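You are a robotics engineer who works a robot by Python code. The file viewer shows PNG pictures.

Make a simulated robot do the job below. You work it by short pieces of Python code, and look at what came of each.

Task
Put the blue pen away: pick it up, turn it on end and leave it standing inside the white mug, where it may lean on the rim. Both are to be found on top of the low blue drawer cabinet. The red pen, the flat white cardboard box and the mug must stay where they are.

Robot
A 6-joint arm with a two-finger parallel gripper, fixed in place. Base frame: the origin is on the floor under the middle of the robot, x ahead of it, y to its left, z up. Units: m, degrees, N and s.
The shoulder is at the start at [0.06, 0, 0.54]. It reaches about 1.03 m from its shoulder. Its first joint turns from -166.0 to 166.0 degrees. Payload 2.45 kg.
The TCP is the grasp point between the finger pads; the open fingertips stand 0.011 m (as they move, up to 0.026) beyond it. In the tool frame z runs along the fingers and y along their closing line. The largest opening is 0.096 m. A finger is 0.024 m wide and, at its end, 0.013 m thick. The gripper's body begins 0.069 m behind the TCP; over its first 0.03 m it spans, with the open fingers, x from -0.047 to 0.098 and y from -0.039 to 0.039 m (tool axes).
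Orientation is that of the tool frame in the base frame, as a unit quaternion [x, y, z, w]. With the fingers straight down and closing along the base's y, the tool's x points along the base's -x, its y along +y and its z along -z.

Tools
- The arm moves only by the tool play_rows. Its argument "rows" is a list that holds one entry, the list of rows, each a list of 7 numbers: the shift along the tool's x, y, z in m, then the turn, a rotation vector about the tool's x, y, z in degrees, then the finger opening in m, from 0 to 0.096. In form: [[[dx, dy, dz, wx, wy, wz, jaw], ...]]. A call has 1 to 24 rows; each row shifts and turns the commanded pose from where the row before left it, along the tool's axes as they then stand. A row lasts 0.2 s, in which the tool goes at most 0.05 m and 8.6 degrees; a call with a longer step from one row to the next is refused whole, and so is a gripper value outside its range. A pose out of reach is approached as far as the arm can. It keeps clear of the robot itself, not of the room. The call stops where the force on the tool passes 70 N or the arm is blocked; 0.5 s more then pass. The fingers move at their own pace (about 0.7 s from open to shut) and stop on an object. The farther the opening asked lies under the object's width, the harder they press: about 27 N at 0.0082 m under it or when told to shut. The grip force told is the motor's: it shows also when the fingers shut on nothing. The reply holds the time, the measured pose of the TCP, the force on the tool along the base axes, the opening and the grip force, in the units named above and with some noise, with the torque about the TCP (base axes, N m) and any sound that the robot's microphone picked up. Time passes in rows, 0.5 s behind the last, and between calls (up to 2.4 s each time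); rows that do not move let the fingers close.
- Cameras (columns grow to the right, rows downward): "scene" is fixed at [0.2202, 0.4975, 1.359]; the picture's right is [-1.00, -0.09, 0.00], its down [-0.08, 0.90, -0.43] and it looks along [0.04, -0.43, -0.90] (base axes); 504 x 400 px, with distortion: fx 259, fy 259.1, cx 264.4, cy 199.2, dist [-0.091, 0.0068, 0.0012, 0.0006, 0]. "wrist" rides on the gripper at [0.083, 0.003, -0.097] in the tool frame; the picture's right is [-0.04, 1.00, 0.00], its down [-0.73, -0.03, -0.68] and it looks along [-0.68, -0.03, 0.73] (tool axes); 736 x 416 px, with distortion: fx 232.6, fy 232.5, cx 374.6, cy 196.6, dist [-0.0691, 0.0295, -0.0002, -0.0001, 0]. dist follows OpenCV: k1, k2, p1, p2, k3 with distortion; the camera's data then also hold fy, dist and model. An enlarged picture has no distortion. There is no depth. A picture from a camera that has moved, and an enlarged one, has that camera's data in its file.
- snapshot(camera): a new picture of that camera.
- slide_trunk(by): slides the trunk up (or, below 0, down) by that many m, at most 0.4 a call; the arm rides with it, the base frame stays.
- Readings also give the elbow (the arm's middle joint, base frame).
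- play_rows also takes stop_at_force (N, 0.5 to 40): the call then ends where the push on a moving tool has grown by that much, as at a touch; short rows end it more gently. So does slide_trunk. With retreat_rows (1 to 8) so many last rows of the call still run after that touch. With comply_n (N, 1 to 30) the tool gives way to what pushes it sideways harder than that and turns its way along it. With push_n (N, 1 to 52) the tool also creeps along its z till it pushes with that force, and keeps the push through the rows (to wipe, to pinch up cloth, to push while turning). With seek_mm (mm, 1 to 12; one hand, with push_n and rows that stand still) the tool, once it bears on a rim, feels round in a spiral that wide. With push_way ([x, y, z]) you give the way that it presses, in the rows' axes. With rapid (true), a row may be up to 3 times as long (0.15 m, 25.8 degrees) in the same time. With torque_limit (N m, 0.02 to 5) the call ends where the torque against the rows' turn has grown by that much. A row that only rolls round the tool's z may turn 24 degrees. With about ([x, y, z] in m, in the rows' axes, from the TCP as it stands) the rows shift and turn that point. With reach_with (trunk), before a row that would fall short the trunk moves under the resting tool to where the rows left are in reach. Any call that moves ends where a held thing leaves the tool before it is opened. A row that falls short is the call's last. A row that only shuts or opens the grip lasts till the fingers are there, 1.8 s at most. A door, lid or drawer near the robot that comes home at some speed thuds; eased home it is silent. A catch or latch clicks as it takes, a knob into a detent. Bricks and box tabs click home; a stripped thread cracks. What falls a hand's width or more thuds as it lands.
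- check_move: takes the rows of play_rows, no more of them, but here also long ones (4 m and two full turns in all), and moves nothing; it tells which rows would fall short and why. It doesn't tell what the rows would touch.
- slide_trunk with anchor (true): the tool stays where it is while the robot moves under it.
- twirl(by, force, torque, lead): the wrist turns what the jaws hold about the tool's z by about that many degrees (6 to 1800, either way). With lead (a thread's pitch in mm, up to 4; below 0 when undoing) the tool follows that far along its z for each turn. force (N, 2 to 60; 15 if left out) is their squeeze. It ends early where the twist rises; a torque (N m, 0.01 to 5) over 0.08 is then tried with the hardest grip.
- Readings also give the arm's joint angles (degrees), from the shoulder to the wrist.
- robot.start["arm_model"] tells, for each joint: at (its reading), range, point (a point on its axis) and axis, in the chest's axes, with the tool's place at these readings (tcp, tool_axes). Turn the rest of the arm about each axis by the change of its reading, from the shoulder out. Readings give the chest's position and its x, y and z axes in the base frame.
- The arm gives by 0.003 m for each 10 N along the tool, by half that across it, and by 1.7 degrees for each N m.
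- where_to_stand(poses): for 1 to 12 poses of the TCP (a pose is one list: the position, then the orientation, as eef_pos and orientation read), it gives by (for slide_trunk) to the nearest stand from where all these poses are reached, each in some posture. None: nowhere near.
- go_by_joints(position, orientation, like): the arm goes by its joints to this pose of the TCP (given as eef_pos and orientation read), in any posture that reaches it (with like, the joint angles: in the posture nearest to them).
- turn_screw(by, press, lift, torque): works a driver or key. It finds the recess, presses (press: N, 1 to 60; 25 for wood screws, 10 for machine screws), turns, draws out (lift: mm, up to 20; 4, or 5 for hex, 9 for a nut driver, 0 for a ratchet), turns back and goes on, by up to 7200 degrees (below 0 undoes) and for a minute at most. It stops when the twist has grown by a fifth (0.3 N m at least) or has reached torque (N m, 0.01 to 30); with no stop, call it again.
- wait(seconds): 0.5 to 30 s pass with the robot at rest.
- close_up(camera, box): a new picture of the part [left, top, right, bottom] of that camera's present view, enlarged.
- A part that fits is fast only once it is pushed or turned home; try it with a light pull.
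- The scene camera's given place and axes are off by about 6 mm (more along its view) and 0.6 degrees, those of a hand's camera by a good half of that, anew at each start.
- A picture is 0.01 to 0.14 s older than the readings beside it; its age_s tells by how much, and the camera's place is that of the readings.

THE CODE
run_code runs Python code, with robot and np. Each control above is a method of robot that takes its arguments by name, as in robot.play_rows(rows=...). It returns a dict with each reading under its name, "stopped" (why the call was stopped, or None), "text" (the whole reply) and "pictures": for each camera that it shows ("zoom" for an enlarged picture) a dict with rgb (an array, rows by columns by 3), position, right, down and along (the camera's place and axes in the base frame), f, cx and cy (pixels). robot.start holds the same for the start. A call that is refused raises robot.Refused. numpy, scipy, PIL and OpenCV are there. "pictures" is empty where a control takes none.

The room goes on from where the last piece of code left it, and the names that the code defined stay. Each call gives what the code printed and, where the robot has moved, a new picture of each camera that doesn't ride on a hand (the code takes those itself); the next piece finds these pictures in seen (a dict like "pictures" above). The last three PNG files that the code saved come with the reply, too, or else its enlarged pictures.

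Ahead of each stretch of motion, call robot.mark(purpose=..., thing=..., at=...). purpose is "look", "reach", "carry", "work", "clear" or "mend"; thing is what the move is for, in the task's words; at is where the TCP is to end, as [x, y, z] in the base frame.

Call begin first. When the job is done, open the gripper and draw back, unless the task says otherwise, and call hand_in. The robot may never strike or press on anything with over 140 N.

Request:
begin()

```text
The code runs in /workdir/runs/start0.
t: 0.0
eef_pos: [0.2139, 0.3966, 0.9067]
orientation: [0.001, 1.0, 0.0, 0.0]
force: [0.1, -0.1, 0.3]
moment: [-0.02, 0.0, 0.04]
gripper_width: 0.096
finger_force: 0.1
joint angles: [-68.8, 5.8, 0.0, 62.6, 0.0, 111.5, 68.8]
elbow: [0.0903, 0.077, 0.9489]
trunk travel left (down, up): [-0.075, 0.075]
chest position: [-0.0001, 0.001, 0.54]
chest axes: [[1.0, 0.0, 0.0], [0.0, 1.0, -0.0002], [0.0, 0.0002, 1.0]]
at 0 s; pictures: scene
```

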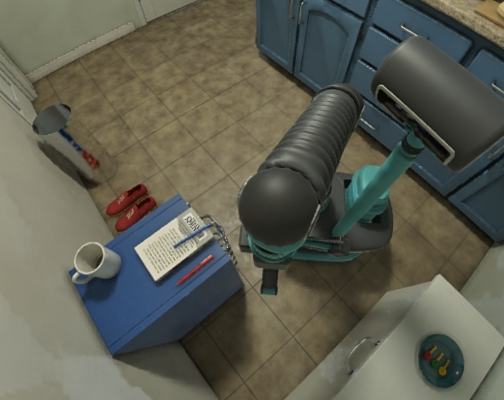

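```python
print(robot.start.keys())
for k,v in robot.start.items():
    if k!='pictures': print(k, v)
print({k:{kk:vv for kk,vv in v.items() if kk!='rgb'} for k,v in robot.start['pictures'].items()})
from PIL import Image
z=robot.close_up(camera='scene', box=[55,180,255,360])
print(z['text'])
print({k:{kk:vv for kk,vv in v.items() if kk!='rgb'} for k,v in z['pictures'].items()})
Image.fromarray(z['pictures']['zoom']['rgb']).save('z0.png')
w=robot.snapshot(camera='wrist')
print({k:{kk:vv for kk,vv in v.items() if kk!='rgb'} for k,v in w['pictures'].items()})
Image.fromarray(w['pictures']['wrist']['rgb']).save('w0.png')
```

```text
dict_keys(['stopped', 'text', 't', 'eef_pos', 'orientation', 'force', 'moment', 'gripper_width', 'finger_force', 'joint angles', 'elbow', 'trunk travel left (down, up)', 'chest position', 'chest axes', 'pictures', 'arm_model'])
stopped None
text t: 0.0
eef_pos: [0.2139, 0.3966, 0.9067]
orientation: [0.001, 1.0, 0.0, 0.0]
force: [0.1, -0.1, 0.3]
moment: [-0.02, 0.0, 0.04]
gripper_width: 0.096
finger_force: 0.1
joint angles: [-68.8, 5.8, 0.0, 62.6, 0.0, 111.5, 68.8]
elbow: [0.0903, 0.077, 0.9489]
trunk travel left (down, up): [-0.075, 0.075]
chest position: [-0.0001, 0.001, 0.54]
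chest axes: [[1.0, 0.0, 0.0], [0.0, 1.0, -0.0002], [0.0, 0.0002, 1.0]]
t 0.0
eef_pos [0.2139, 0.3966, 0.9067]
orientation [0.001, 1.0, 0.0, 0.0]
force [0.1, -0.1, 0.3]
moment [-0.02, 0.0, 0.04]
gripper_width 0.096
finger_force 0.1
joint angles [-68.8, 5.8, 0.0, 62.6, 0.0, 111.5, 68.8]
elbow [0.0903, 0.077, 0.9489]
trunk travel left (down, up) [-0.075, 0.075]
chest position [-0.0001, 0.001, 0.54]
chest axes [[1.0, 0.0, 0.0], [0.0, 1.0, -0.0002], [0.0, 0.0002, 1.0]]
arm_model {'at': [-68.77, 5.84, 0.0, 62.63, 0.0, 111.53, 68.77], 'range': [[-164.0, 164.0], [-84.0, 118.0], [0.0, 0.0], [2.0, 147.0], [-164.0, 164.0], [-115.0, 115.0], [-172.0, 172.0]], 'point': [[0.06, -0.0001, -0.1749], [0.06, -0.0001, 0.0001], [0.0646, 0.0117, 0.1242], [0.0897, 0.0764, 0.4099], [0.1258, 0.1692, 0.4922], [0.2137, 0.3956, 0.5881], [0.2137, 0.3956, 0.5181]], 'axis': [[0.0, 0.0002, -1.0], [-0.9322, 0.362, 0.0001], [0.0, 0.0, 0.0], [-0.9322, 0.362, 0.0001], [0.3368, 0.867, 0.3672], [-0.9322, 0.362, 0.0], [0.0001, 0.0003, -1.0]], 'slides': [False, False, False, False, False, False, False], 'tcp': [0.2138, 0.3957, 0.3665], 'tool_axes': [[-1.0, 0.0, -0.0001], [0.0, 1.0, 0.0003], [0.0001, 0.0003, -1.0]]}
{'scene': {'position': array([0.2202, 0.4975, 1.359 ]), 'right': array([-0.9961, -0.0884,  0.    ]), 'down': array([-0.0798,  0.8997, -0.4292]), 'along': array([ 0.0379, -0.4275, -0.9032]), 'f': 259.0, 'cx': 264.4, 'cy': 199.2, 'fy': 259.1, 'dist': array([-0.091 ,  0.0068,  0.0012,  0.0006,  0.    ]), 'model': 'radial', 'age_s': 0.101}, 'wrist': {'position': array([0.1302, 0.3992, 1.0025]), 'right': array([ 0.0398,  0.9992, -0.0016]), 'down': array([ 0.7345, -0.0281,  0.678 ]), 'along': array([ 0.6775, -0.0282, -0.735 ]), 'f': 232.6, 'cx': 374.6, 'cy': 196.6, 'fy': 232.5, 'dist': array([-0.0691,  0.0295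, -0.0002, -0.0001,  0.    ]), 'model': 'radial', 'age_s': 0.076}}
1.98 times; it has an f, cx and cy of its own
{'zoom': {'position': array([0.2202, 0.4975, 1.359 ]), 'right': array([-0.9961, -0.0884,  0.    ]), 'down': array([-0.0798,  0.8997, -0.4292]), 'along': array([ 0.0379, -0.4275, -0.9032]), 'f': 511.8, 'cx': 492.9, 'cy': 41.0, 'age_s': 0.101}}
{'wrist': {'position': array([0.1302, 0.3992, 1.0025]), 'right': array([ 0.0398,  0.9992, -0.0016]), 'down': array([ 0.7345, -0.0281,  0.678 ]), 'along': array([ 0.6775, -0.0282, -0.735 ]), 'f': 232.6, 'cx': 374.6, 'cy': 196.6, 'fy': 232.5, 'dist': array([-0.0691,  0.0295, -0.0002, -0.0001,  0.    ]), 'model': 'radial', 'age_s': 0.076}}
at 0 s; pictures: z0.png, w0.png
```

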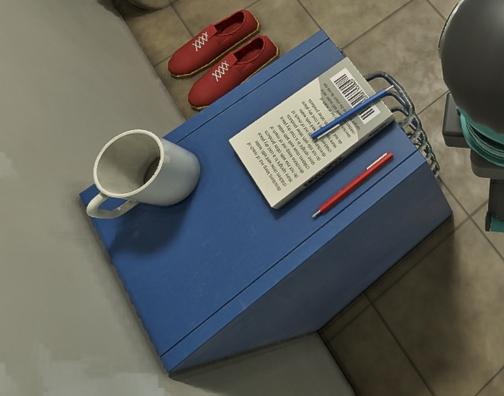

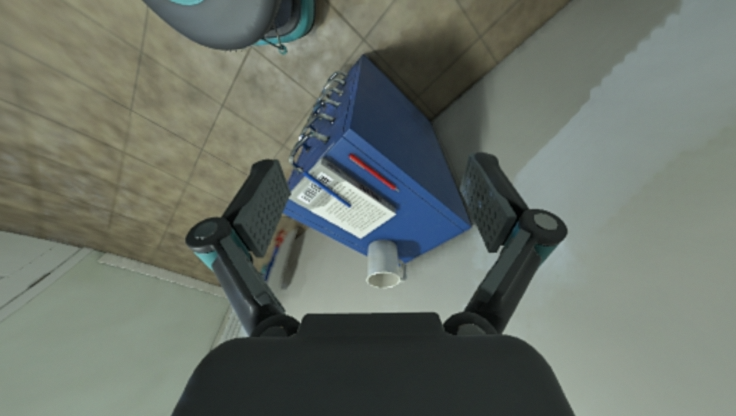

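```python
P={}
def cu(name,cam,box):
    z=robot.close_up(camera=cam, box=box)
    p=z['pictures']['zoom']; P[name]=p
    print(name,z['text'],p['rgb'].shape,p['f'],p['cx'],p['cy'])
    Image.fromarray(p['rgb']).resize((p['rgb'].shape[1]*2,p['rgb'].shape[0]*2),Image.LANCZOS).save(name+'.png')
    return p
cu('s_pen','scene',[130,200,235,290])
cu('w_pen','wrist',[280,140,420,240])
cu('s_mug','scene',[55,225,140,300])
```

```text
s_pen 4.24 times; it has an f, cx and cy of its own (396, 504, 3) 1097.0 610.0 -3.2
w_pen 4.10 times; it has an f, cx and cy of its own (416, 736, 3) 953.7 471.0 235.7
s_mug 4.77 times; it has an f, cx and cy of its own (396, 504, 3) 1235.1 1098.8 -125.6
at 0 s; pictures: s_pen.png, w_pen.png, s_mug.png
```

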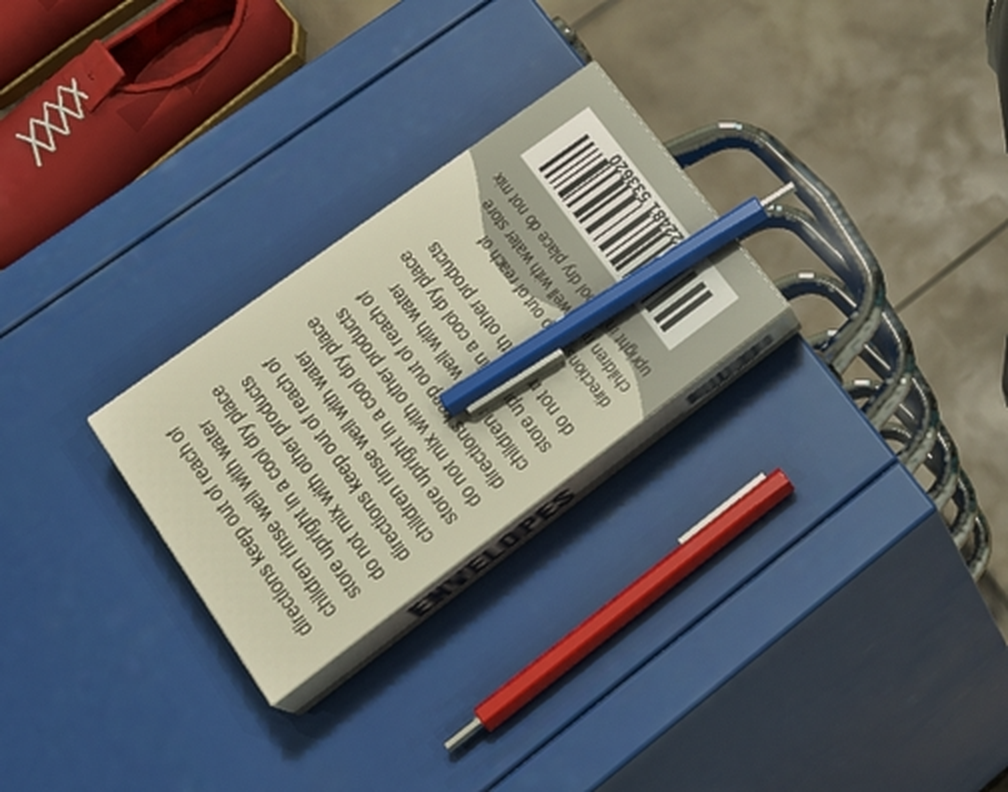

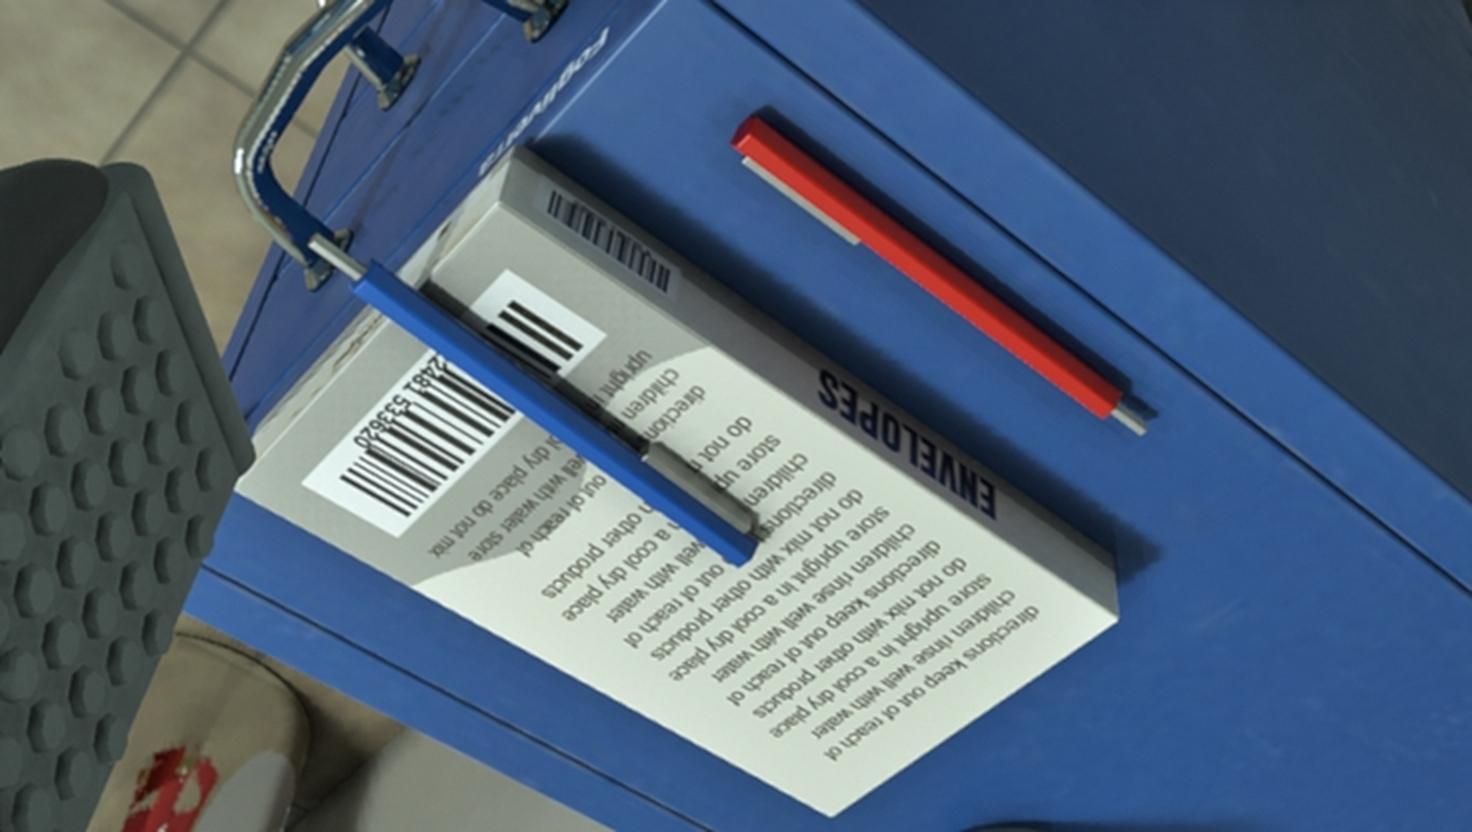

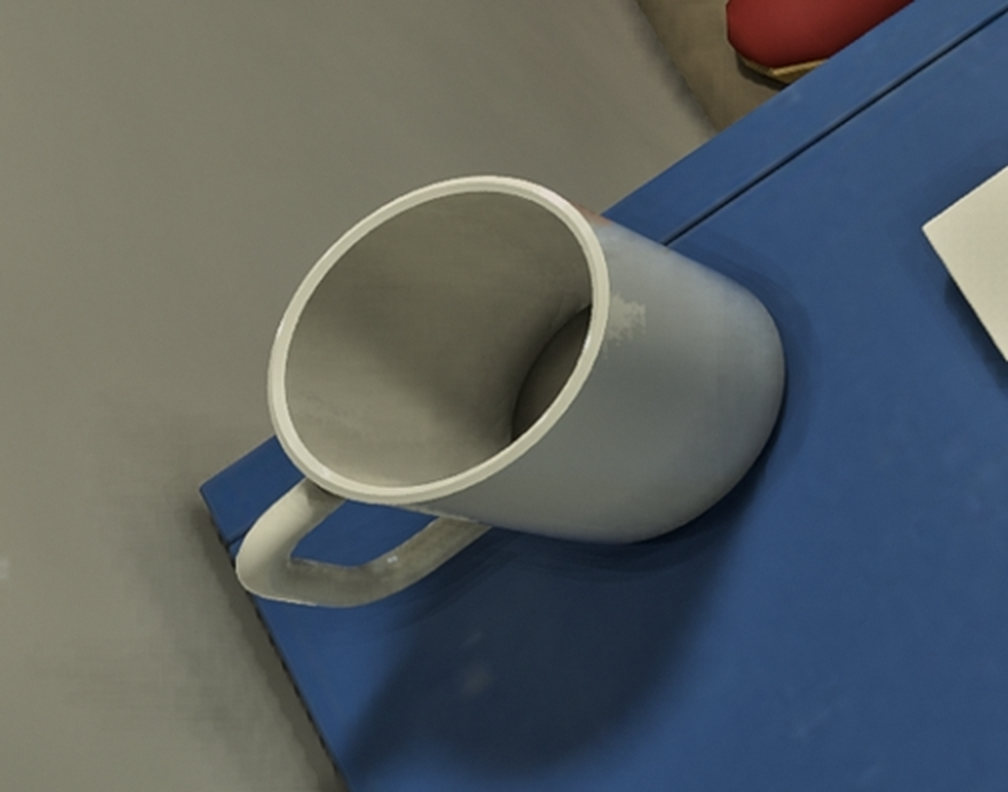

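```python
cu('w_mug','wrist',[340,220,440,300])
cu('w_cab','wrist',[260,40,500,300])
def ray(p,u,v,s=2):
    u=(u+0.5)/s-0.5; v=(v+0.5)/s-0.5
    d=np.array(p['along'])+np.array(p['right'])*(u-p['cx'])/p['f']+np.array(p['down'])*(v-p['cy'])/p['f']
    return np.array(p['position']),d/np.linalg.norm(d)
def tri(*rs):
    A=np.zeros((3,3));b=np.zeros(3)
    for o,d in rs:
        M=np.eye(3)-np.outer(d,d);A+=M;b+=M@o
    x=np.linalg.solve(A,b)
    return x,[np.linalg.norm(np.cross(x-o,d)) for o,d in rs]
def onz(r,z):
    o,d=r; return o+d*(z-o[2])/d[2]
def proj(p,X,s=2):
    v=np.array(X)-p['position']; zz=v@p['along']
    return (np.array([p['cx']+p['f']*(v@p['right'])/zz,p['cy']+p['f']*(v@p['down'])/zz])+0.5)*s-0.5
np.set_printoptions(precision=4,suppress=True)
pairs={'bluetip':((793,186),(313,240)),'bluebodyend':((762,208),(366,276)),'blueback':((449,405),(746,553)),
'redtip':((447,747),(1144,431)),'redback':((785,480),(743,134)),
'boxA':((88,418),(833,817)),'boxB':((273,706),(1118,620)),'boxC':((800,326),(499,201)),'boxD':((594,62),(236,490)),
'bar1':((521,153),(303,483)),'bar2':((738,297),(607,333)),'bar3':((670,355),(550,380))}
pairs['bar1']=((521,153),(399,537)); pairs['bar2']=((587,107),(303,483)); pairs['bar3']=((738,297),(508,269)); pairs['bar4']=((672,353),(607,333))
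for k,(a,b) in pairs.items():
    print(k,*tri(ray(P['s_pen'],*a),ray(P['w_pen'],*b)))
```

```text
w_mug 5.08 times; it has an f, cx and cy of its own (416, 736, 3) 1182.0 288.1 -119.5
w_cab 1.55 times; it has an f, cx and cy of its own (416, 736, 3) 359.6 359.1 251.3
bluetip [0.3955 0.2373 0.6256] [np.float64(0.0015997238325442876), np.float64(0.0015997238325444196)]
bluebodyend [0.4042 0.2482 0.6289] [np.float64(0.001010389259083388), np.float64(0.0010103892590833951)]
blueback [0.4936 0.3308 0.6385] [np.float64(0.00021004681664514477), np.float64(0.00021004681664505567)]
redtip [0.4756 0.4375 0.6149] [np.float64(0.0021841931716070936), np.float64(0.0021841931716071244)]
redback [0.3855 0.3384 0.6011] [np.float64(0.0008466318414344211), np.float64(0.0008466318414344898)]
boxA [0.6135 0.345  0.6364] [np.float64(2.776104724514747e-05), np.float64(2.7761047245250217e-05)]
boxB [0.5261 0.4311 0.637 ] [np.float64(0.001121353216415556), np.float64(0.0011213532164155461)]
boxC [0.3838 0.287  0.6282] [np.float64(0.0032112169472761484), np.float64(0.0032112169472761896)]
boxD [0.4753 0.1962 0.6272] [np.float64(0.0022470081532482227), np.float64(0.0022470081532482452)]
bar1 [0.4937 0.2351 0.6282] [np.float64(0.0009691575667263277), np.float64(0.0009691575667264217)]
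bar2 [0.4747 0.2138 0.6258] [np.float64(0.0017966993687540994), np.float64(0.0017966993687542393)]
bar3 [0.4085 0.2801 0.6221] [np.float64(8.793312972887895e-05), np.float64(8.793312972891279e-05)]
bar4 [0.4265 0.3026 0.6258] [np.float64(0.000386980535058264), np.float64(0.0003869805350584259)]
at 0 s; pictures: w_mug.png, w_cab.png
```

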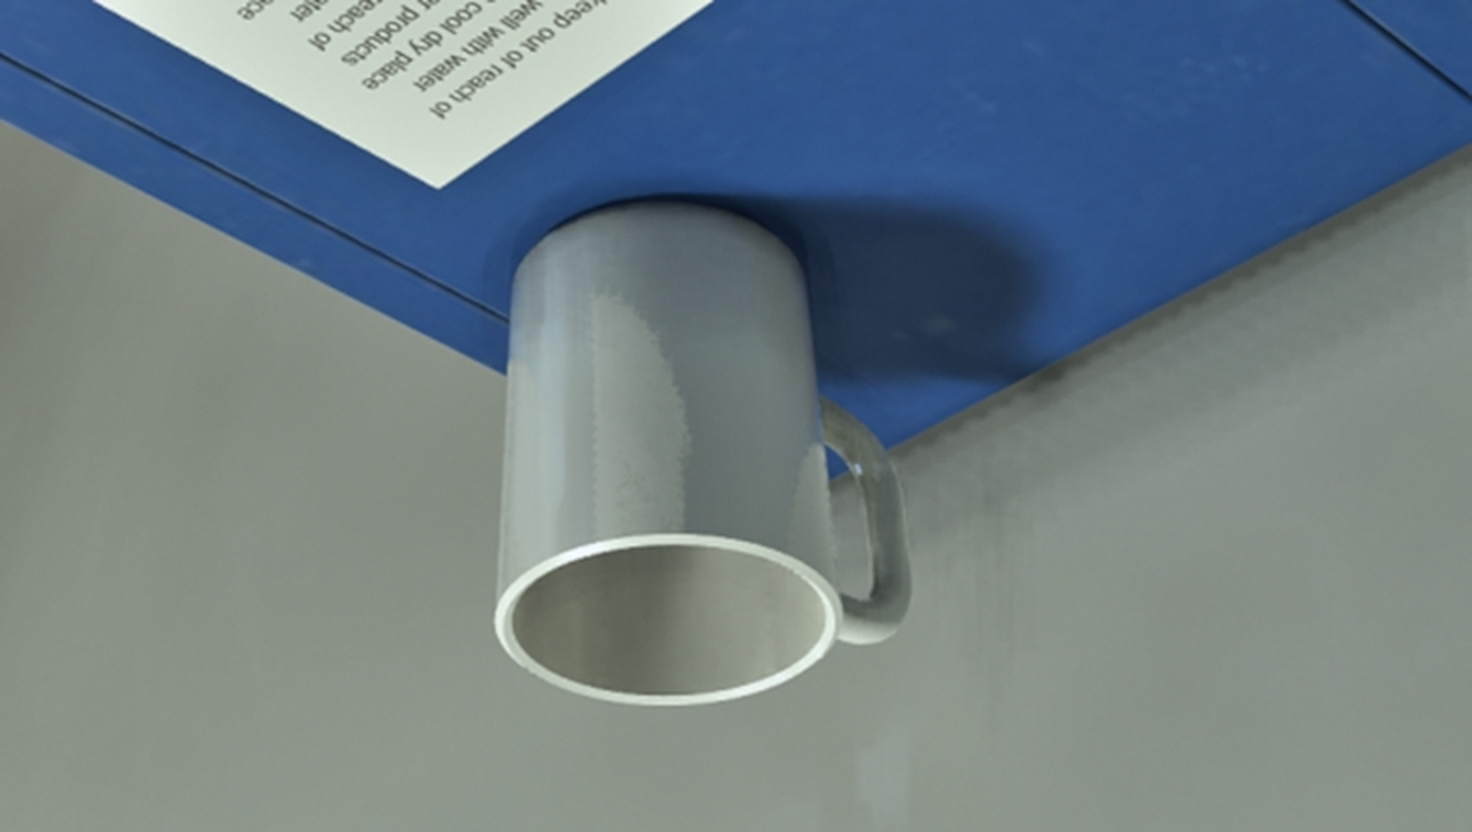

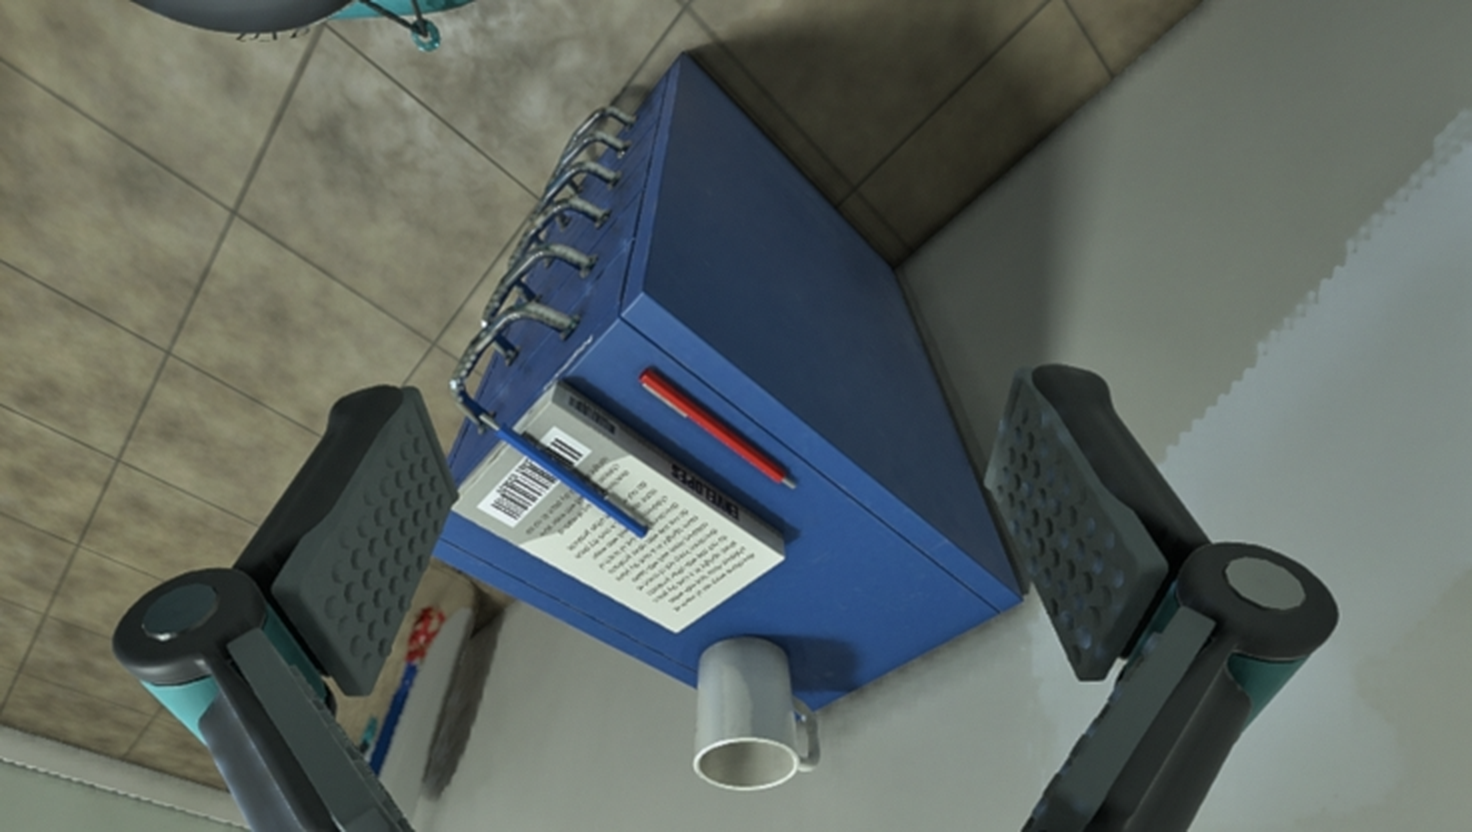

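```python
from scipy.optimize import least_squares
from scipy.spatial.transform import Rotation as R
cu('s_cab','scene',[55,180,255,360])
rim_s=[(490,176),(420,190),(350,230),(295,295),(268,380),(285,445),(330,490),(400,503),(480,483),(550,430),(595,360),(610,295),(595,235),(550,192)]
rim_w=[(495,622),(510,586),(560,553),(620,537),(670,534),(740,541),(800,567),(835,598),(843,626),(825,660),(770,691),(680,706),(590,695),(530,668)]
def adj(p,x):
    q=dict(p); Rm=R.from_rotvec(x[3:6]).as_matrix()
    q['position']=p['position']+x[:3]
    for k in('right','down','along'): q[k]=Rm@p[k]
    return q
boxk=['boxA','boxB','boxC','boxD','bar1','bar2','bar3','bar4']
def res(x,verbose=False):
    cs,cw=x[:6],x[6:12]; zb=x[12]; mug=x[13:17]
    r=list(cs[:3]/0.005)+list(cs[3:]/np.radians(0.45))+list(cw[:3]/0.0025)+list(cw[3:]/np.radians(0.3))
    out={}
    for k,(a,b) in pairs.items():
        X,e=tri(ray(adj(P['s_pen'],cs),*a),ray(adj(P['w_pen'],cw),*b)); out[k]=X
        r.append(e[0]/0.0004)
        if k in boxk: r.append((X[2]-zb)/0.001)
    r.append((out['bluetip'][2]-out['blueback'][2])/0.003)
    r.append((out['redtip'][2]-out['redback'][2])/0.003)
    for p,c,pts in((P['s_mug'],cs,rim_s),(P['w_mug'],cw,rim_w)):
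        for u in pts:
            X=onz(ray(adj(p,c),*u),mug[2]); r.append((np.linalg.norm(X[:2]-mug[:2])-mug[3])/0.001)
    if verbose: return out
    return np.array(r)
s=least_squares(res,np.r_[np.zeros(12),0.63,0.7,0.38,0.72,0.04],x_scale=0.01)
print(s.x[:3],np.degrees(s.x[3:6]),s.x[6:9],np.degrees(s.x[9:12]),s.x[12:],s.cost)
o=res(s.x,True)
for k in o: print(k,o[k])
print(np.round(s.fun,1))
cs,cw=s.x[:6],s.x[6:12]
```

```text
s_cab 1.98 times; it has an f, cx and cy of its own (396, 504, 3) 511.8 492.9 41.0
[-0.0038 -0.0047 -0.0035] [ 0.0295  0.862  -0.2614] [0.001  0.0012 0.0009] [-0.5874 -0.1234  0.1188] [0.6676 0.6487 0.3992 0.7383 0.0401] 45.13067508714932
bluetip [0.3684 0.2518 0.6699]
bluebodyend [0.3767 0.2614 0.672 ]
blueback [0.4627 0.3352 0.6735]
redtip [0.4475 0.4339 0.6486]
redback [0.3592 0.3436 0.647 ]
boxA [0.5763 0.3479 0.6683]
boxB [0.4958 0.428  0.6674]
boxC [0.3576 0.2971 0.6723]
boxD [0.4436 0.2124 0.6676]
bar1 [0.4611 0.2478 0.6672]
bar2 [0.443  0.2286 0.6662]
bar3 [0.3807 0.2903 0.6653]
bar4 [0.3982 0.3104 0.6667]
[-0.8 -0.9 -0.7  0.1  1.9 -0.6  0.4  0.5  0.3 -2.  -0.4  0.4  0.1  1.
  0.8  1.1  0.4  0.4  0.6  0.  -0.3  5.7  4.7  0.3 -0.   1.2 -0.4  0.1
 -1.4  1.6 -2.3  0.  -0.9 -1.2  0.5 -0.1 -0.3 -0.1 -0.2 -0.1 -0.6 -0.1
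 -0.1  0.4  0.  -0.4 -0.3 -0.5 -0.6  0.3  0.2  0.6  0.9  0.6  0.5 -1.1
 -0.7 -0.2  0.4  0.9  0.9  0.  -0.6]
at 0 s; pictures: s_cab.png
```

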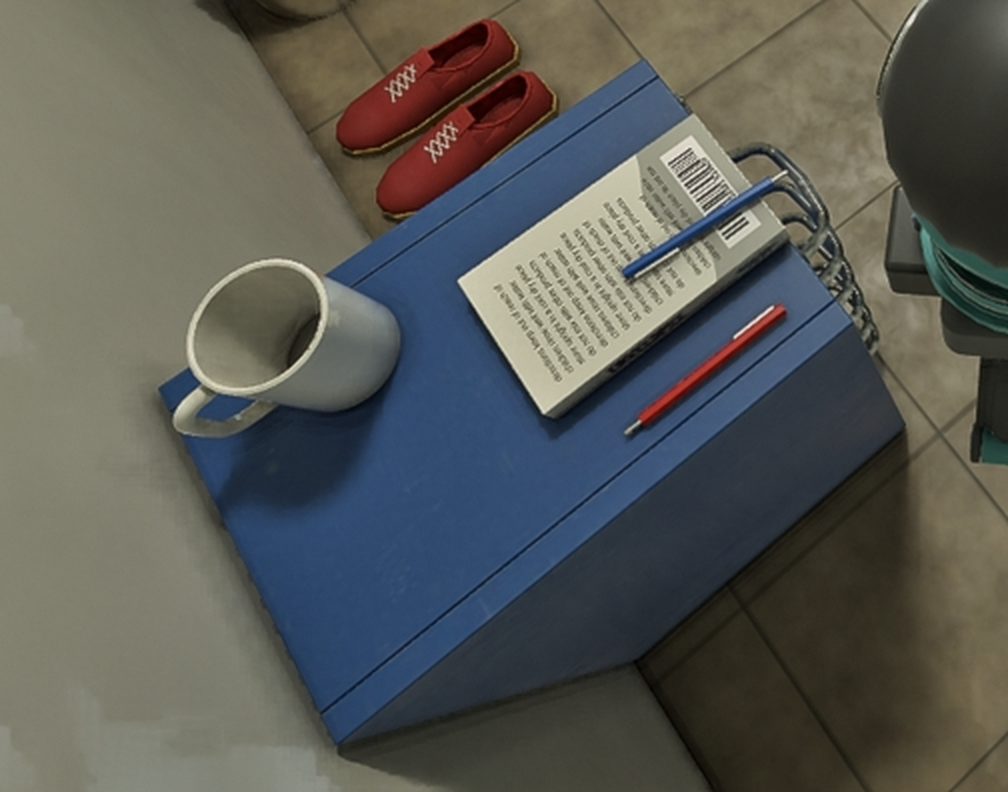

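```python
cab={'FLb':((904,427),(685,53)),'FLt':((851,320),(641,293)),'BLt':((339,751),(1022,598)),'BLb':((636,662),(895,266))}
pairs.pop('boxC',None)
def res2(x,verbose=False):
    r=list(res(x)); cs,cw=x[:6],x[6:12]; out=res(x,True)
    for k,(a,b) in cab.items():
        X,e=tri(ray(adj(P['s_cab'],cs),*a),ray(adj(P['w_cab'],cw),*b)); out[k]=X
        r.append(e[0]/0.002)
    r+= [out['FLb'][2]/0.015,out['BLb'][2]/0.015,(out['FLt'][2]-out['BLt'][2])/0.004]
    r+= list((out['FLb'][:2]-out['FLt'][:2])/0.006)+list((out['BLb'][:2]-out['BLt'][:2])/0.006)
    return out if verbose else np.array(r)
s=least_squares(res2,s.x,x_scale=0.01,loss='soft_l1')
print(s.x[:3],np.degrees(s.x[3:6]),s.x[6:9],np.degrees(s.x[9:12]),s.x[12:],s.cost)
o=res2(s.x,True)
for k in o: print(k,o[k])
print(np.round(s.fun,1))
def toolR(az,tilt):
    # az: heading (deg) pointing away from the robot; tilt>0 lifts the fingers toward that heading
    h=np.array([np.cos(np.radians(az)),np.sin(np.radians(az)),0]); up=np.array([0,0,1.]); t=np.radians(tilt)
    z=-up*np.cos(t)+h*np.sin(t); y=np.cross(up,h); x=np.cross(y,z)
    return R.from_matrix(np.c_[x,y,z])
def torows(p0,R0,poses):
    rows=[]
    for p,Rr,j in poses:
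        rows.append([float(v) for v in np.r_[R0.inv().apply(p-p0),np.degrees((R0.inv()*Rr).as_rotvec()),j]]); p0,R0=p,Rr
    return rows
st=robot.start
p0=np.array(st['eef_pos']);R0=R.from_quat(st['orientation'])
poses=[(np.array([0.44,0.31,0.77]),toolR(42,-8),0.04),(np.array([0.465,0.325,0.66]),toolR(42,-15),0.04),(np.array([0.50,0.335,0.78]),toolR(40,10),0.04),(np.array([0.66,0.40,0.87]),toolR(34,55),0.04),(np.array([0.66,0.40,0.75]),toolR(34,55),0.04)]
print(robot.check_move(rows=[torows(p0,R0,poses)])['text'])
```

```text
[-0.0046 -0.0012  0.0015] [ 0.0514  0.7912 -0.401 ] [ 0.0009  0.0003 -0.0005] [-0.3786  0.1892  0.1295] [0.656  0.6599 0.3994 0.7275 0.041 ] 9.762537861982498
bluetip [0.3711 0.2496 0.6602]
bluebodyend [0.3797 0.2593 0.6623]
blueback [0.4682 0.3344 0.6627]
redtip [0.453  0.4354 0.637 ]
redback [0.3622 0.3432 0.6362]
boxA [0.5852 0.347  0.6561]
boxB [0.5025 0.4293 0.656 ]
boxD [0.4482 0.209  0.6568]
bar1 [0.4663 0.245  0.6562]
bar2 [0.4476 0.2255 0.6554]
bar3 [0.3839 0.2888 0.6552]
bar4 [0.4019 0.3092 0.6564]
FLb [0.3139 0.3441 0.0025]
FLt [0.3146 0.3455 0.6266]
BLt [0.5884 0.6263 0.623 ]
BLb [0.5911 0.6282 0.0013]
[-0.9 -0.2  0.3  0.1  1.8 -0.9  0.4  0.1 -0.2 -1.3  0.6  0.4  0.6  0.3
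  0.3  0.6  0.6  0.5  0.1  0.4  0.   0.5  0.8  1.   0.2  0.1 -0.7  0.8
 -0.8  0.8  0.3 -0.8  0.3  0.1 -0.2  0.1 -0.   0.  -0.5 -0.1 -0.   0.5
  0.2 -0.3 -0.1 -0.3 -0.4  0.4  0.3  0.5  0.6  0.2  0.1 -1.3 -0.8 -0.1
  0.5  0.8  0.6 -0.4 -0.8  0.2  0.2  1.   0.6  0.2  0.1  0.9 -0.1 -0.2
  0.4  0.3]
every row is in reach
at 0 s; pictures: scene
```

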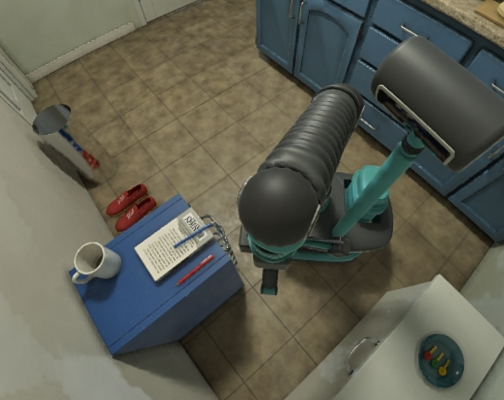

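```python
from scipy.spatial.transform import Slerp
def pose(r): return np.array(r['eef_pos']),R.from_quat(r['orientation'])
def ease(t): return t*t*(3-2*t)
def bez(pts,t):
    pts=[np.array(p,float) for p in pts]
    while len(pts)>1: pts=[a*(1-t)+b*t for a,b in zip(pts[:-1],pts[1:])]
    return pts[0]
def path(pts,R0,R1,j0,j1,n):
    sl=Slerp([0,1],R.concatenate([R0,R1]))
    return [(bez(pts,ease(i/n)),sl(ease(i/n)),j0+(j1-j0)*min(1,i/(0.7*n))) for i in range(1,n+1)]
def show(rows):
    a=np.array(rows); print(len(a),np.linalg.norm(a[:,:3],axis=1).max(),np.linalg.norm(a[:,3:6],axis=1).max())
Rg=toolR(41.2,-15); zt=Rg.apply([0,0,1])
G=np.array([0.457,0.3245,0.661]); Tg=G-0.0225*zt; H=Tg-0.07*zt
print(Tg,H)
rows=torows(p0,R0,path([p0,H+np.array([-0.02,0.01,0.10]),H],R0,Rg,0.096,0.036,12)); show(rows)
c=robot.check_move(rows=[rows]); print(c['text'])
if 'every row is in reach' in c['text']:
    robot.mark(purpose='reach',thing='blue pen',at=[float(v) for v in Tg])
    r=robot.play_rows(rows=[rows]); print(r['text'])
    w=robot.snapshot(camera='wrist'); P['w1']=w['pictures']['wrist']
    Image.fromarray(P['w1']['rgb']).resize((1472,832),Image.LANCZOS).save('w1.png')
```

```text
[0.4614 0.3283 0.6827] [0.475  0.3403 0.7503]
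12 0.043948349776024756 5.429406711438738
every row is in reach
t: 2.9
eef_pos: [0.4741, 0.3396, 0.7525]
orientation: [-0.348, 0.928, -0.044, -0.123]
force: [0.0, 0.7, -0.2]
moment: [-0.02, 0.02, 0.01]
gripper_width: 0.036
finger_force: 0.0
joint angles: [-39.3, 25.1, 0.0, 61.0, -0.2, 108.9, -1.8]
elbow: [0.2257, 0.1361, 0.9001]
joints allow a turn about the tool's z of: [170.0, -170.0]
trunk travel left (down, up): [-0.075, 0.075]
chest position: [-0.0001, 0.001, 0.54]
chest axes: [[1.0, 0.0, -0.0001], [0.0, 1.0, -0.0002], [0.0001, 0.0002, 1.0]]
at 3 s; pictures: scene, w1.png
```

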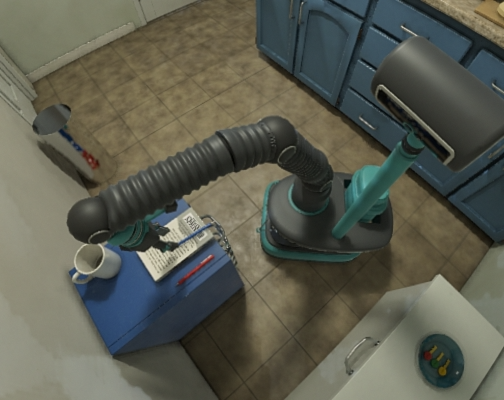

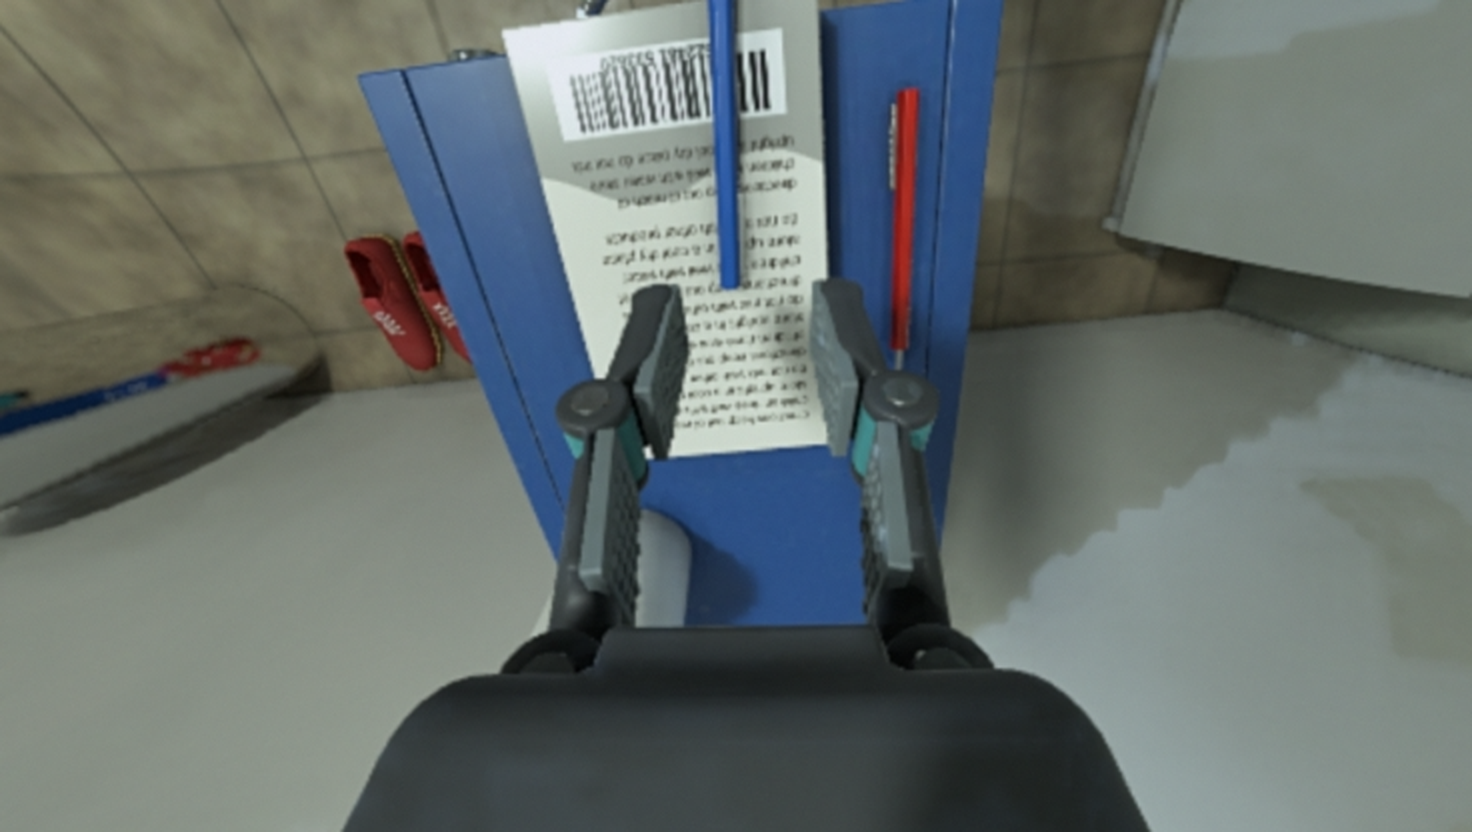

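```python
r1=robot.snapshot(camera='wrist'); print(r1['text'])
cu('w1a','wrist',[240,0,480,135])
cu('w1b','wrist',[280,100,470,240])
cu('s1','scene',[110,195,215,285])
print(P['w1a']['position'],P['w1']['position'])
```

```text
taken
w1a 2.91 times; it has an f, cx and cy of its own (416, 736, 3) 677.5 412.4 596.4
w1b 2.92 times; it has an f, cx and cy of its own (416, 736, 3) 678.2 366.6 287.7
s1 4.20 times; it has an f, cx and cy of its own (396, 504, 3) 1088.5 695.8 18.8
[0.4316 0.3061 0.8656] [0.4316 0.3061 0.8656]
at 3 s; pictures: w1a.png, w1b.png, s1.png
```

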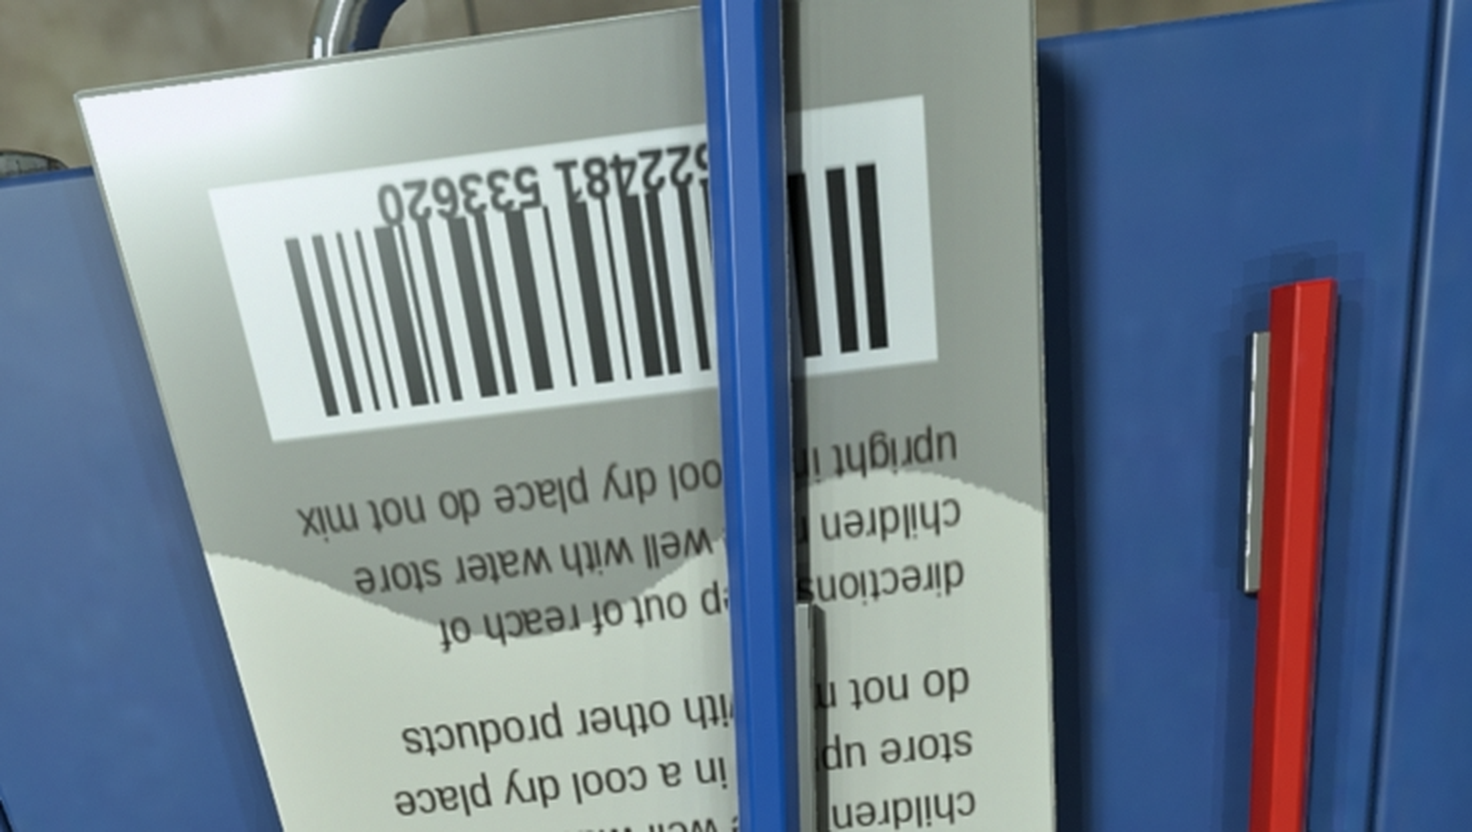

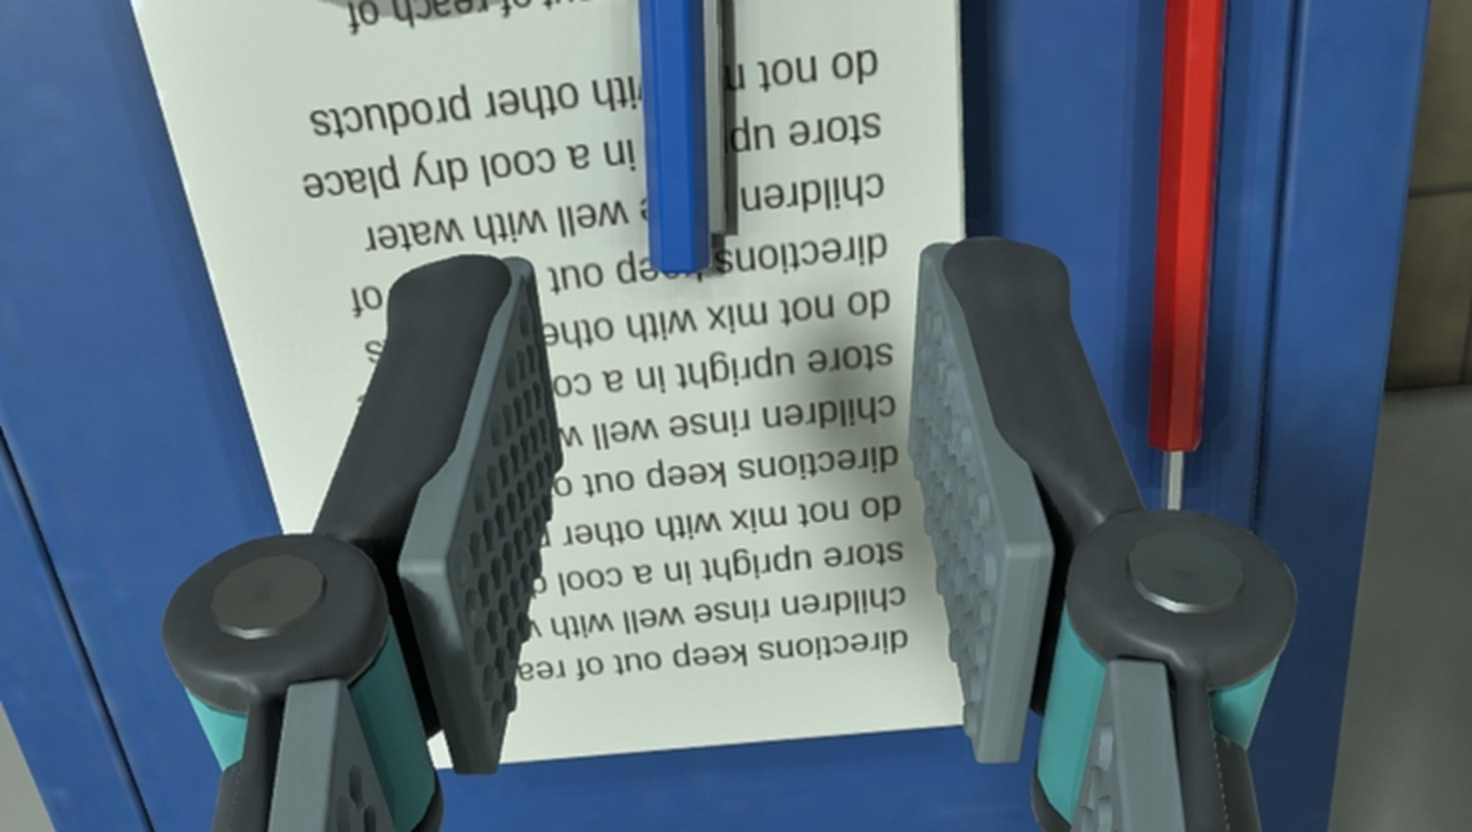

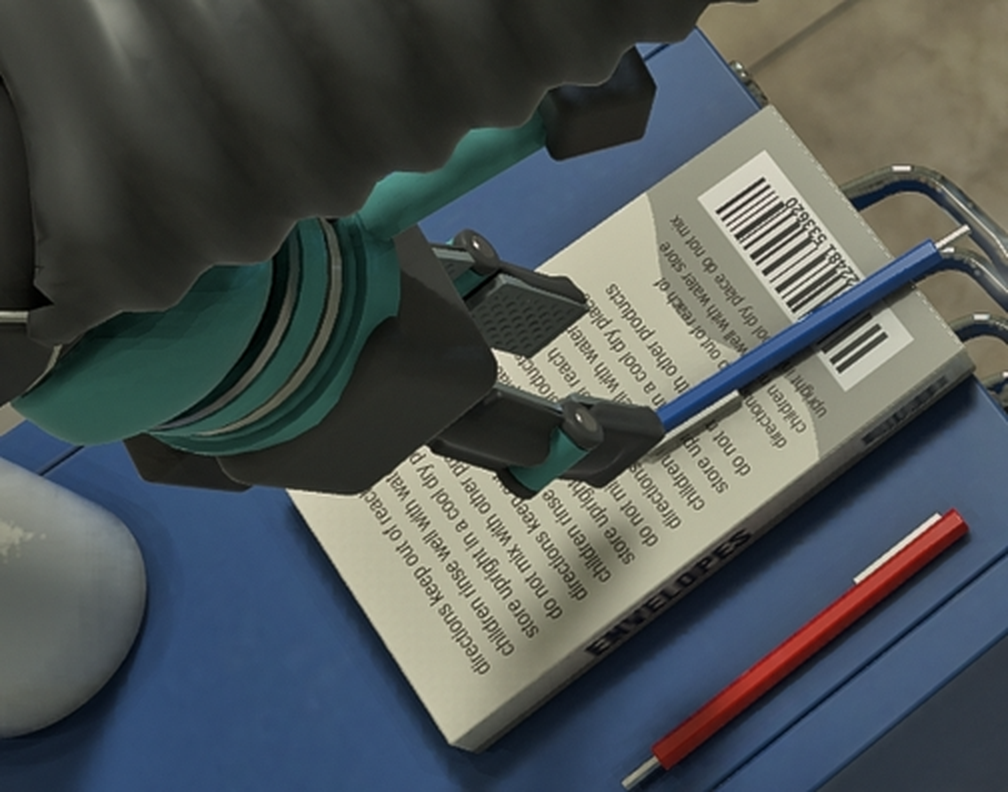

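```python
p1,R1=pose(r)
def adjw(p,x):
    # error fixed in the camera's own frame
    B=np.c_[p['right'],p['down'],p['along']]
    return adj(p,np.r_[B@x[:3],B@x[3:6]])
def A(name,x):
    return adj(P[name],x[:6]) if name[0]=='s' else adjw(P[name],x[6:12])
obs={}
for k,(a,b) in pairs.items(): obs[k]=[('s_pen',a),('w_pen',b)]
for k,(a,b) in cab.items(): obs[k]=[('s_cab',a),('w_cab',b)]
for k,u in {'boxD':(76,95),'bar2':(209,189),'bar1':(273,441),'bar3':(923,95),'bar4':(938,359),'redback':(1304,286)}.items(): obs[k].append(('w1a',u))
obs['blueback'].append(('w1b',(680,267)))
obs['pinL']=[('w1b',(268,594)),('s1',(475,244))]; obs['pinR']=[('w1b',(1186,570)),('s1',(585,420))]
boxk=['boxA','boxB','boxD','bar1','bar2','bar3','bar4']
def res3(x,verbose=False):
    zb=x[12]; mug=x[13:17]
    r=list(x[:3]/0.005)+list(x[3:6]/np.radians(0.45))+list(x[6:9]/0.0025)+list(x[9:12]/np.radians(0.3))
    out={}
    for k,l in obs.items():
        X,e=tri(*[ray(A(n,x),*u) for n,u in l]); out[k]=X
        r+=list(np.array(e)/(0.002 if k in cab else 0.0005))
        if k in boxk: r.append((X[2]-zb)/0.0007)
    r.append((out['bluetip'][2]-out['blueback'][2])/0.003)
    r.append((out['redtip'][2]-out['redback'][2])/0.003)
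    for n,pts in(('s_mug',rim_s),('w_mug',rim_w)):
        for u in pts:
            X=onz(ray(A(n,x),*u),mug[2]); r.append((np.linalg.norm(X[:2]-mug[:2])-mug[3])/0.001)
    r+= [out['FLb'][2]/0.015,out['BLb'][2]/0.015,(out['FLt'][2]-out['BLt'][2])/0.004]
    r+= list((out['FLb'][:2]-out['FLt'][:2])/0.006)+list((out['BLb'][:2]-out['BLt'][:2])/0.006)
    a=R1.inv().apply(out['pinL']-p1); b=R1.inv().apply(out['pinR']-p1)
    r+=[(a[1]+b[1])/0.001,(a[0]-b[0])/0.0007,(a[2]-b[2])/0.0007]
    out['pinLt']=a; out['pinRt']=b
    return out if verbose else np.array(r)
s3=least_squares(res3,np.r_[s.x[:6],np.zeros(6),s.x[12:]],x_scale=0.01,loss='soft_l1'); x=s3.x
print(x[:3],np.degrees(x[3:6]),x[6:9],np.degrees(x[9:12]),x[12:],s3.cost)
o=res3(x,True)
for k in o: print(k,o[k])
print(np.round(s3.fun,1))
zp=x[12]+0.0042
e1=onz(ray(A('w1a',x),741,2),zp); e2=onz(ray(A('w1b',x),680,267),zp); d=e2-e1
print(e1,e2,np.degrees(np.arctan2(d[1],d[0])))
print('width',np.linalg.norm(onz(ray(A('w1b',x),646,150),zp)-onz(ray(A('w1b',x),705,150),zp)),'with clip',np.linalg.norm(onz(ray(A('w1b',x),646,150),zp)-onz(ray(A('w1b',x),723,150),zp)))
print('clip',onz(ray(A('w1a',x),806,603),zp),onz(ray(A('w1b',x),718,232),zp))
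# pad corners: intersect with the planes y=+-0.018 of the tool
for u,yy in(((533,262),-0.018),((562,465),-0.018),((922,247),0.018),((909,447),0.018),((447,570),-0.018),((497,772),-0.018),((1004,553),0.018),((975,762),0.018)):
    oo,dd=ray(A('w1b',x),*u); oo=R1.inv().apply(oo-p1); dd=R1.inv().apply(dd)
    print(u,oo+dd*(yy-oo[1])/dd[1])
```

```text
[-0.0018  0.0026  0.0078] [ 0.1072  0.5877 -0.29  ] [0.0008 0.0002 0.005 ] [-0.0503  0.0681 -0.3819] [0.6464 0.6759 0.4024 0.7203 0.0421] 22.196692292961536
bluetip [0.3806 0.2487 0.6506]
bluebodyend [0.3894 0.2586 0.6527]
blueback [0.4815 0.3354 0.6517]
redtip [0.4642 0.4389 0.6271]
redback [0.3711 0.3446 0.6268]
boxA [0.5997 0.3487 0.647 ]
boxB [0.5149 0.4327 0.6467]
boxD [0.4601 0.2069 0.6466]
bar1 [0.4786 0.244  0.6461]
bar2 [0.4586 0.2243 0.6463]
bar3 [0.3931 0.2892 0.6467]
bar4 [0.4127 0.3094 0.6457]
FLb [ 0.3236  0.3471 -0.0147]
FLt [0.3227 0.3466 0.6163]
BLt [0.6024 0.6346 0.6138]
BLb [ 0.6057  0.637  -0.0175]
pinL [0.49   0.3108 0.778 ]
pinR [0.4468 0.3584 0.7793]
pinLt [ 0.0133 -0.032  -0.0229]
pinRt [ 0.0148  0.0322 -0.0237]
[-0.4  0.5  1.6  0.2  1.3 -0.6  0.3  0.1  2.  -0.2  0.2 -1.3  0.4  0.4
  0.3  0.3  2.   0.1  2.1  0.3  0.3  0.6  0.8  0.3  0.5  0.5  0.8  0.4
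  0.4  0.4  0.6  0.1  0.6  0.2  1.3  0.8  0.6 -0.6  0.5  0.4  0.6 -0.2
  1.   0.6  0.5  0.3  0.9  0.9  0.6 -1.1  0.1  0.1  0.2  0.2  1.   1.
  0.8  0.8  1.4  1.4  0.2  0.2 -0.4  0.1  0.  -0.2  0.1 -0.   0.  -0.6
 -0.2 -0.1  0.4  0.1 -0.3 -0.1 -0.4 -0.5  0.2  0.3  0.6  0.8  0.4  0.2
 -1.5 -0.9 -0.1  0.7  1.2  0.9 -0.3 -1.  -1.  -1.2  0.6  0.1  0.1  0.6
  0.4  0.2 -2.1  1.1]
[0.4009 0.267  0.6506] [0.4827 0.3359 0.6506] 40.12283248987273
width 0.008890674611788354 with clip 0.011602002070938736
clip [0.4477 0.3146 0.6506] [0.4747 0.3371 0.6506]
(533, 262) [ 0.0126 -0.018   0.0241]
(562, 465) [-0.0113 -0.018   0.0231]
(922, 247) [0.0178 0.018  0.0155]
(909, 447) [-0.0041  0.018   0.0153]
(447, 570) [ 0.0165 -0.018  -0.0238]
(497, 772) [-0.0055 -0.018  -0.0235]
(1004, 553) [ 0.0231  0.018  -0.0308]
(975, 762) [ 0.0032  0.018  -0.0306]
at 3 s; pictures: none, as the robot has not moved
```

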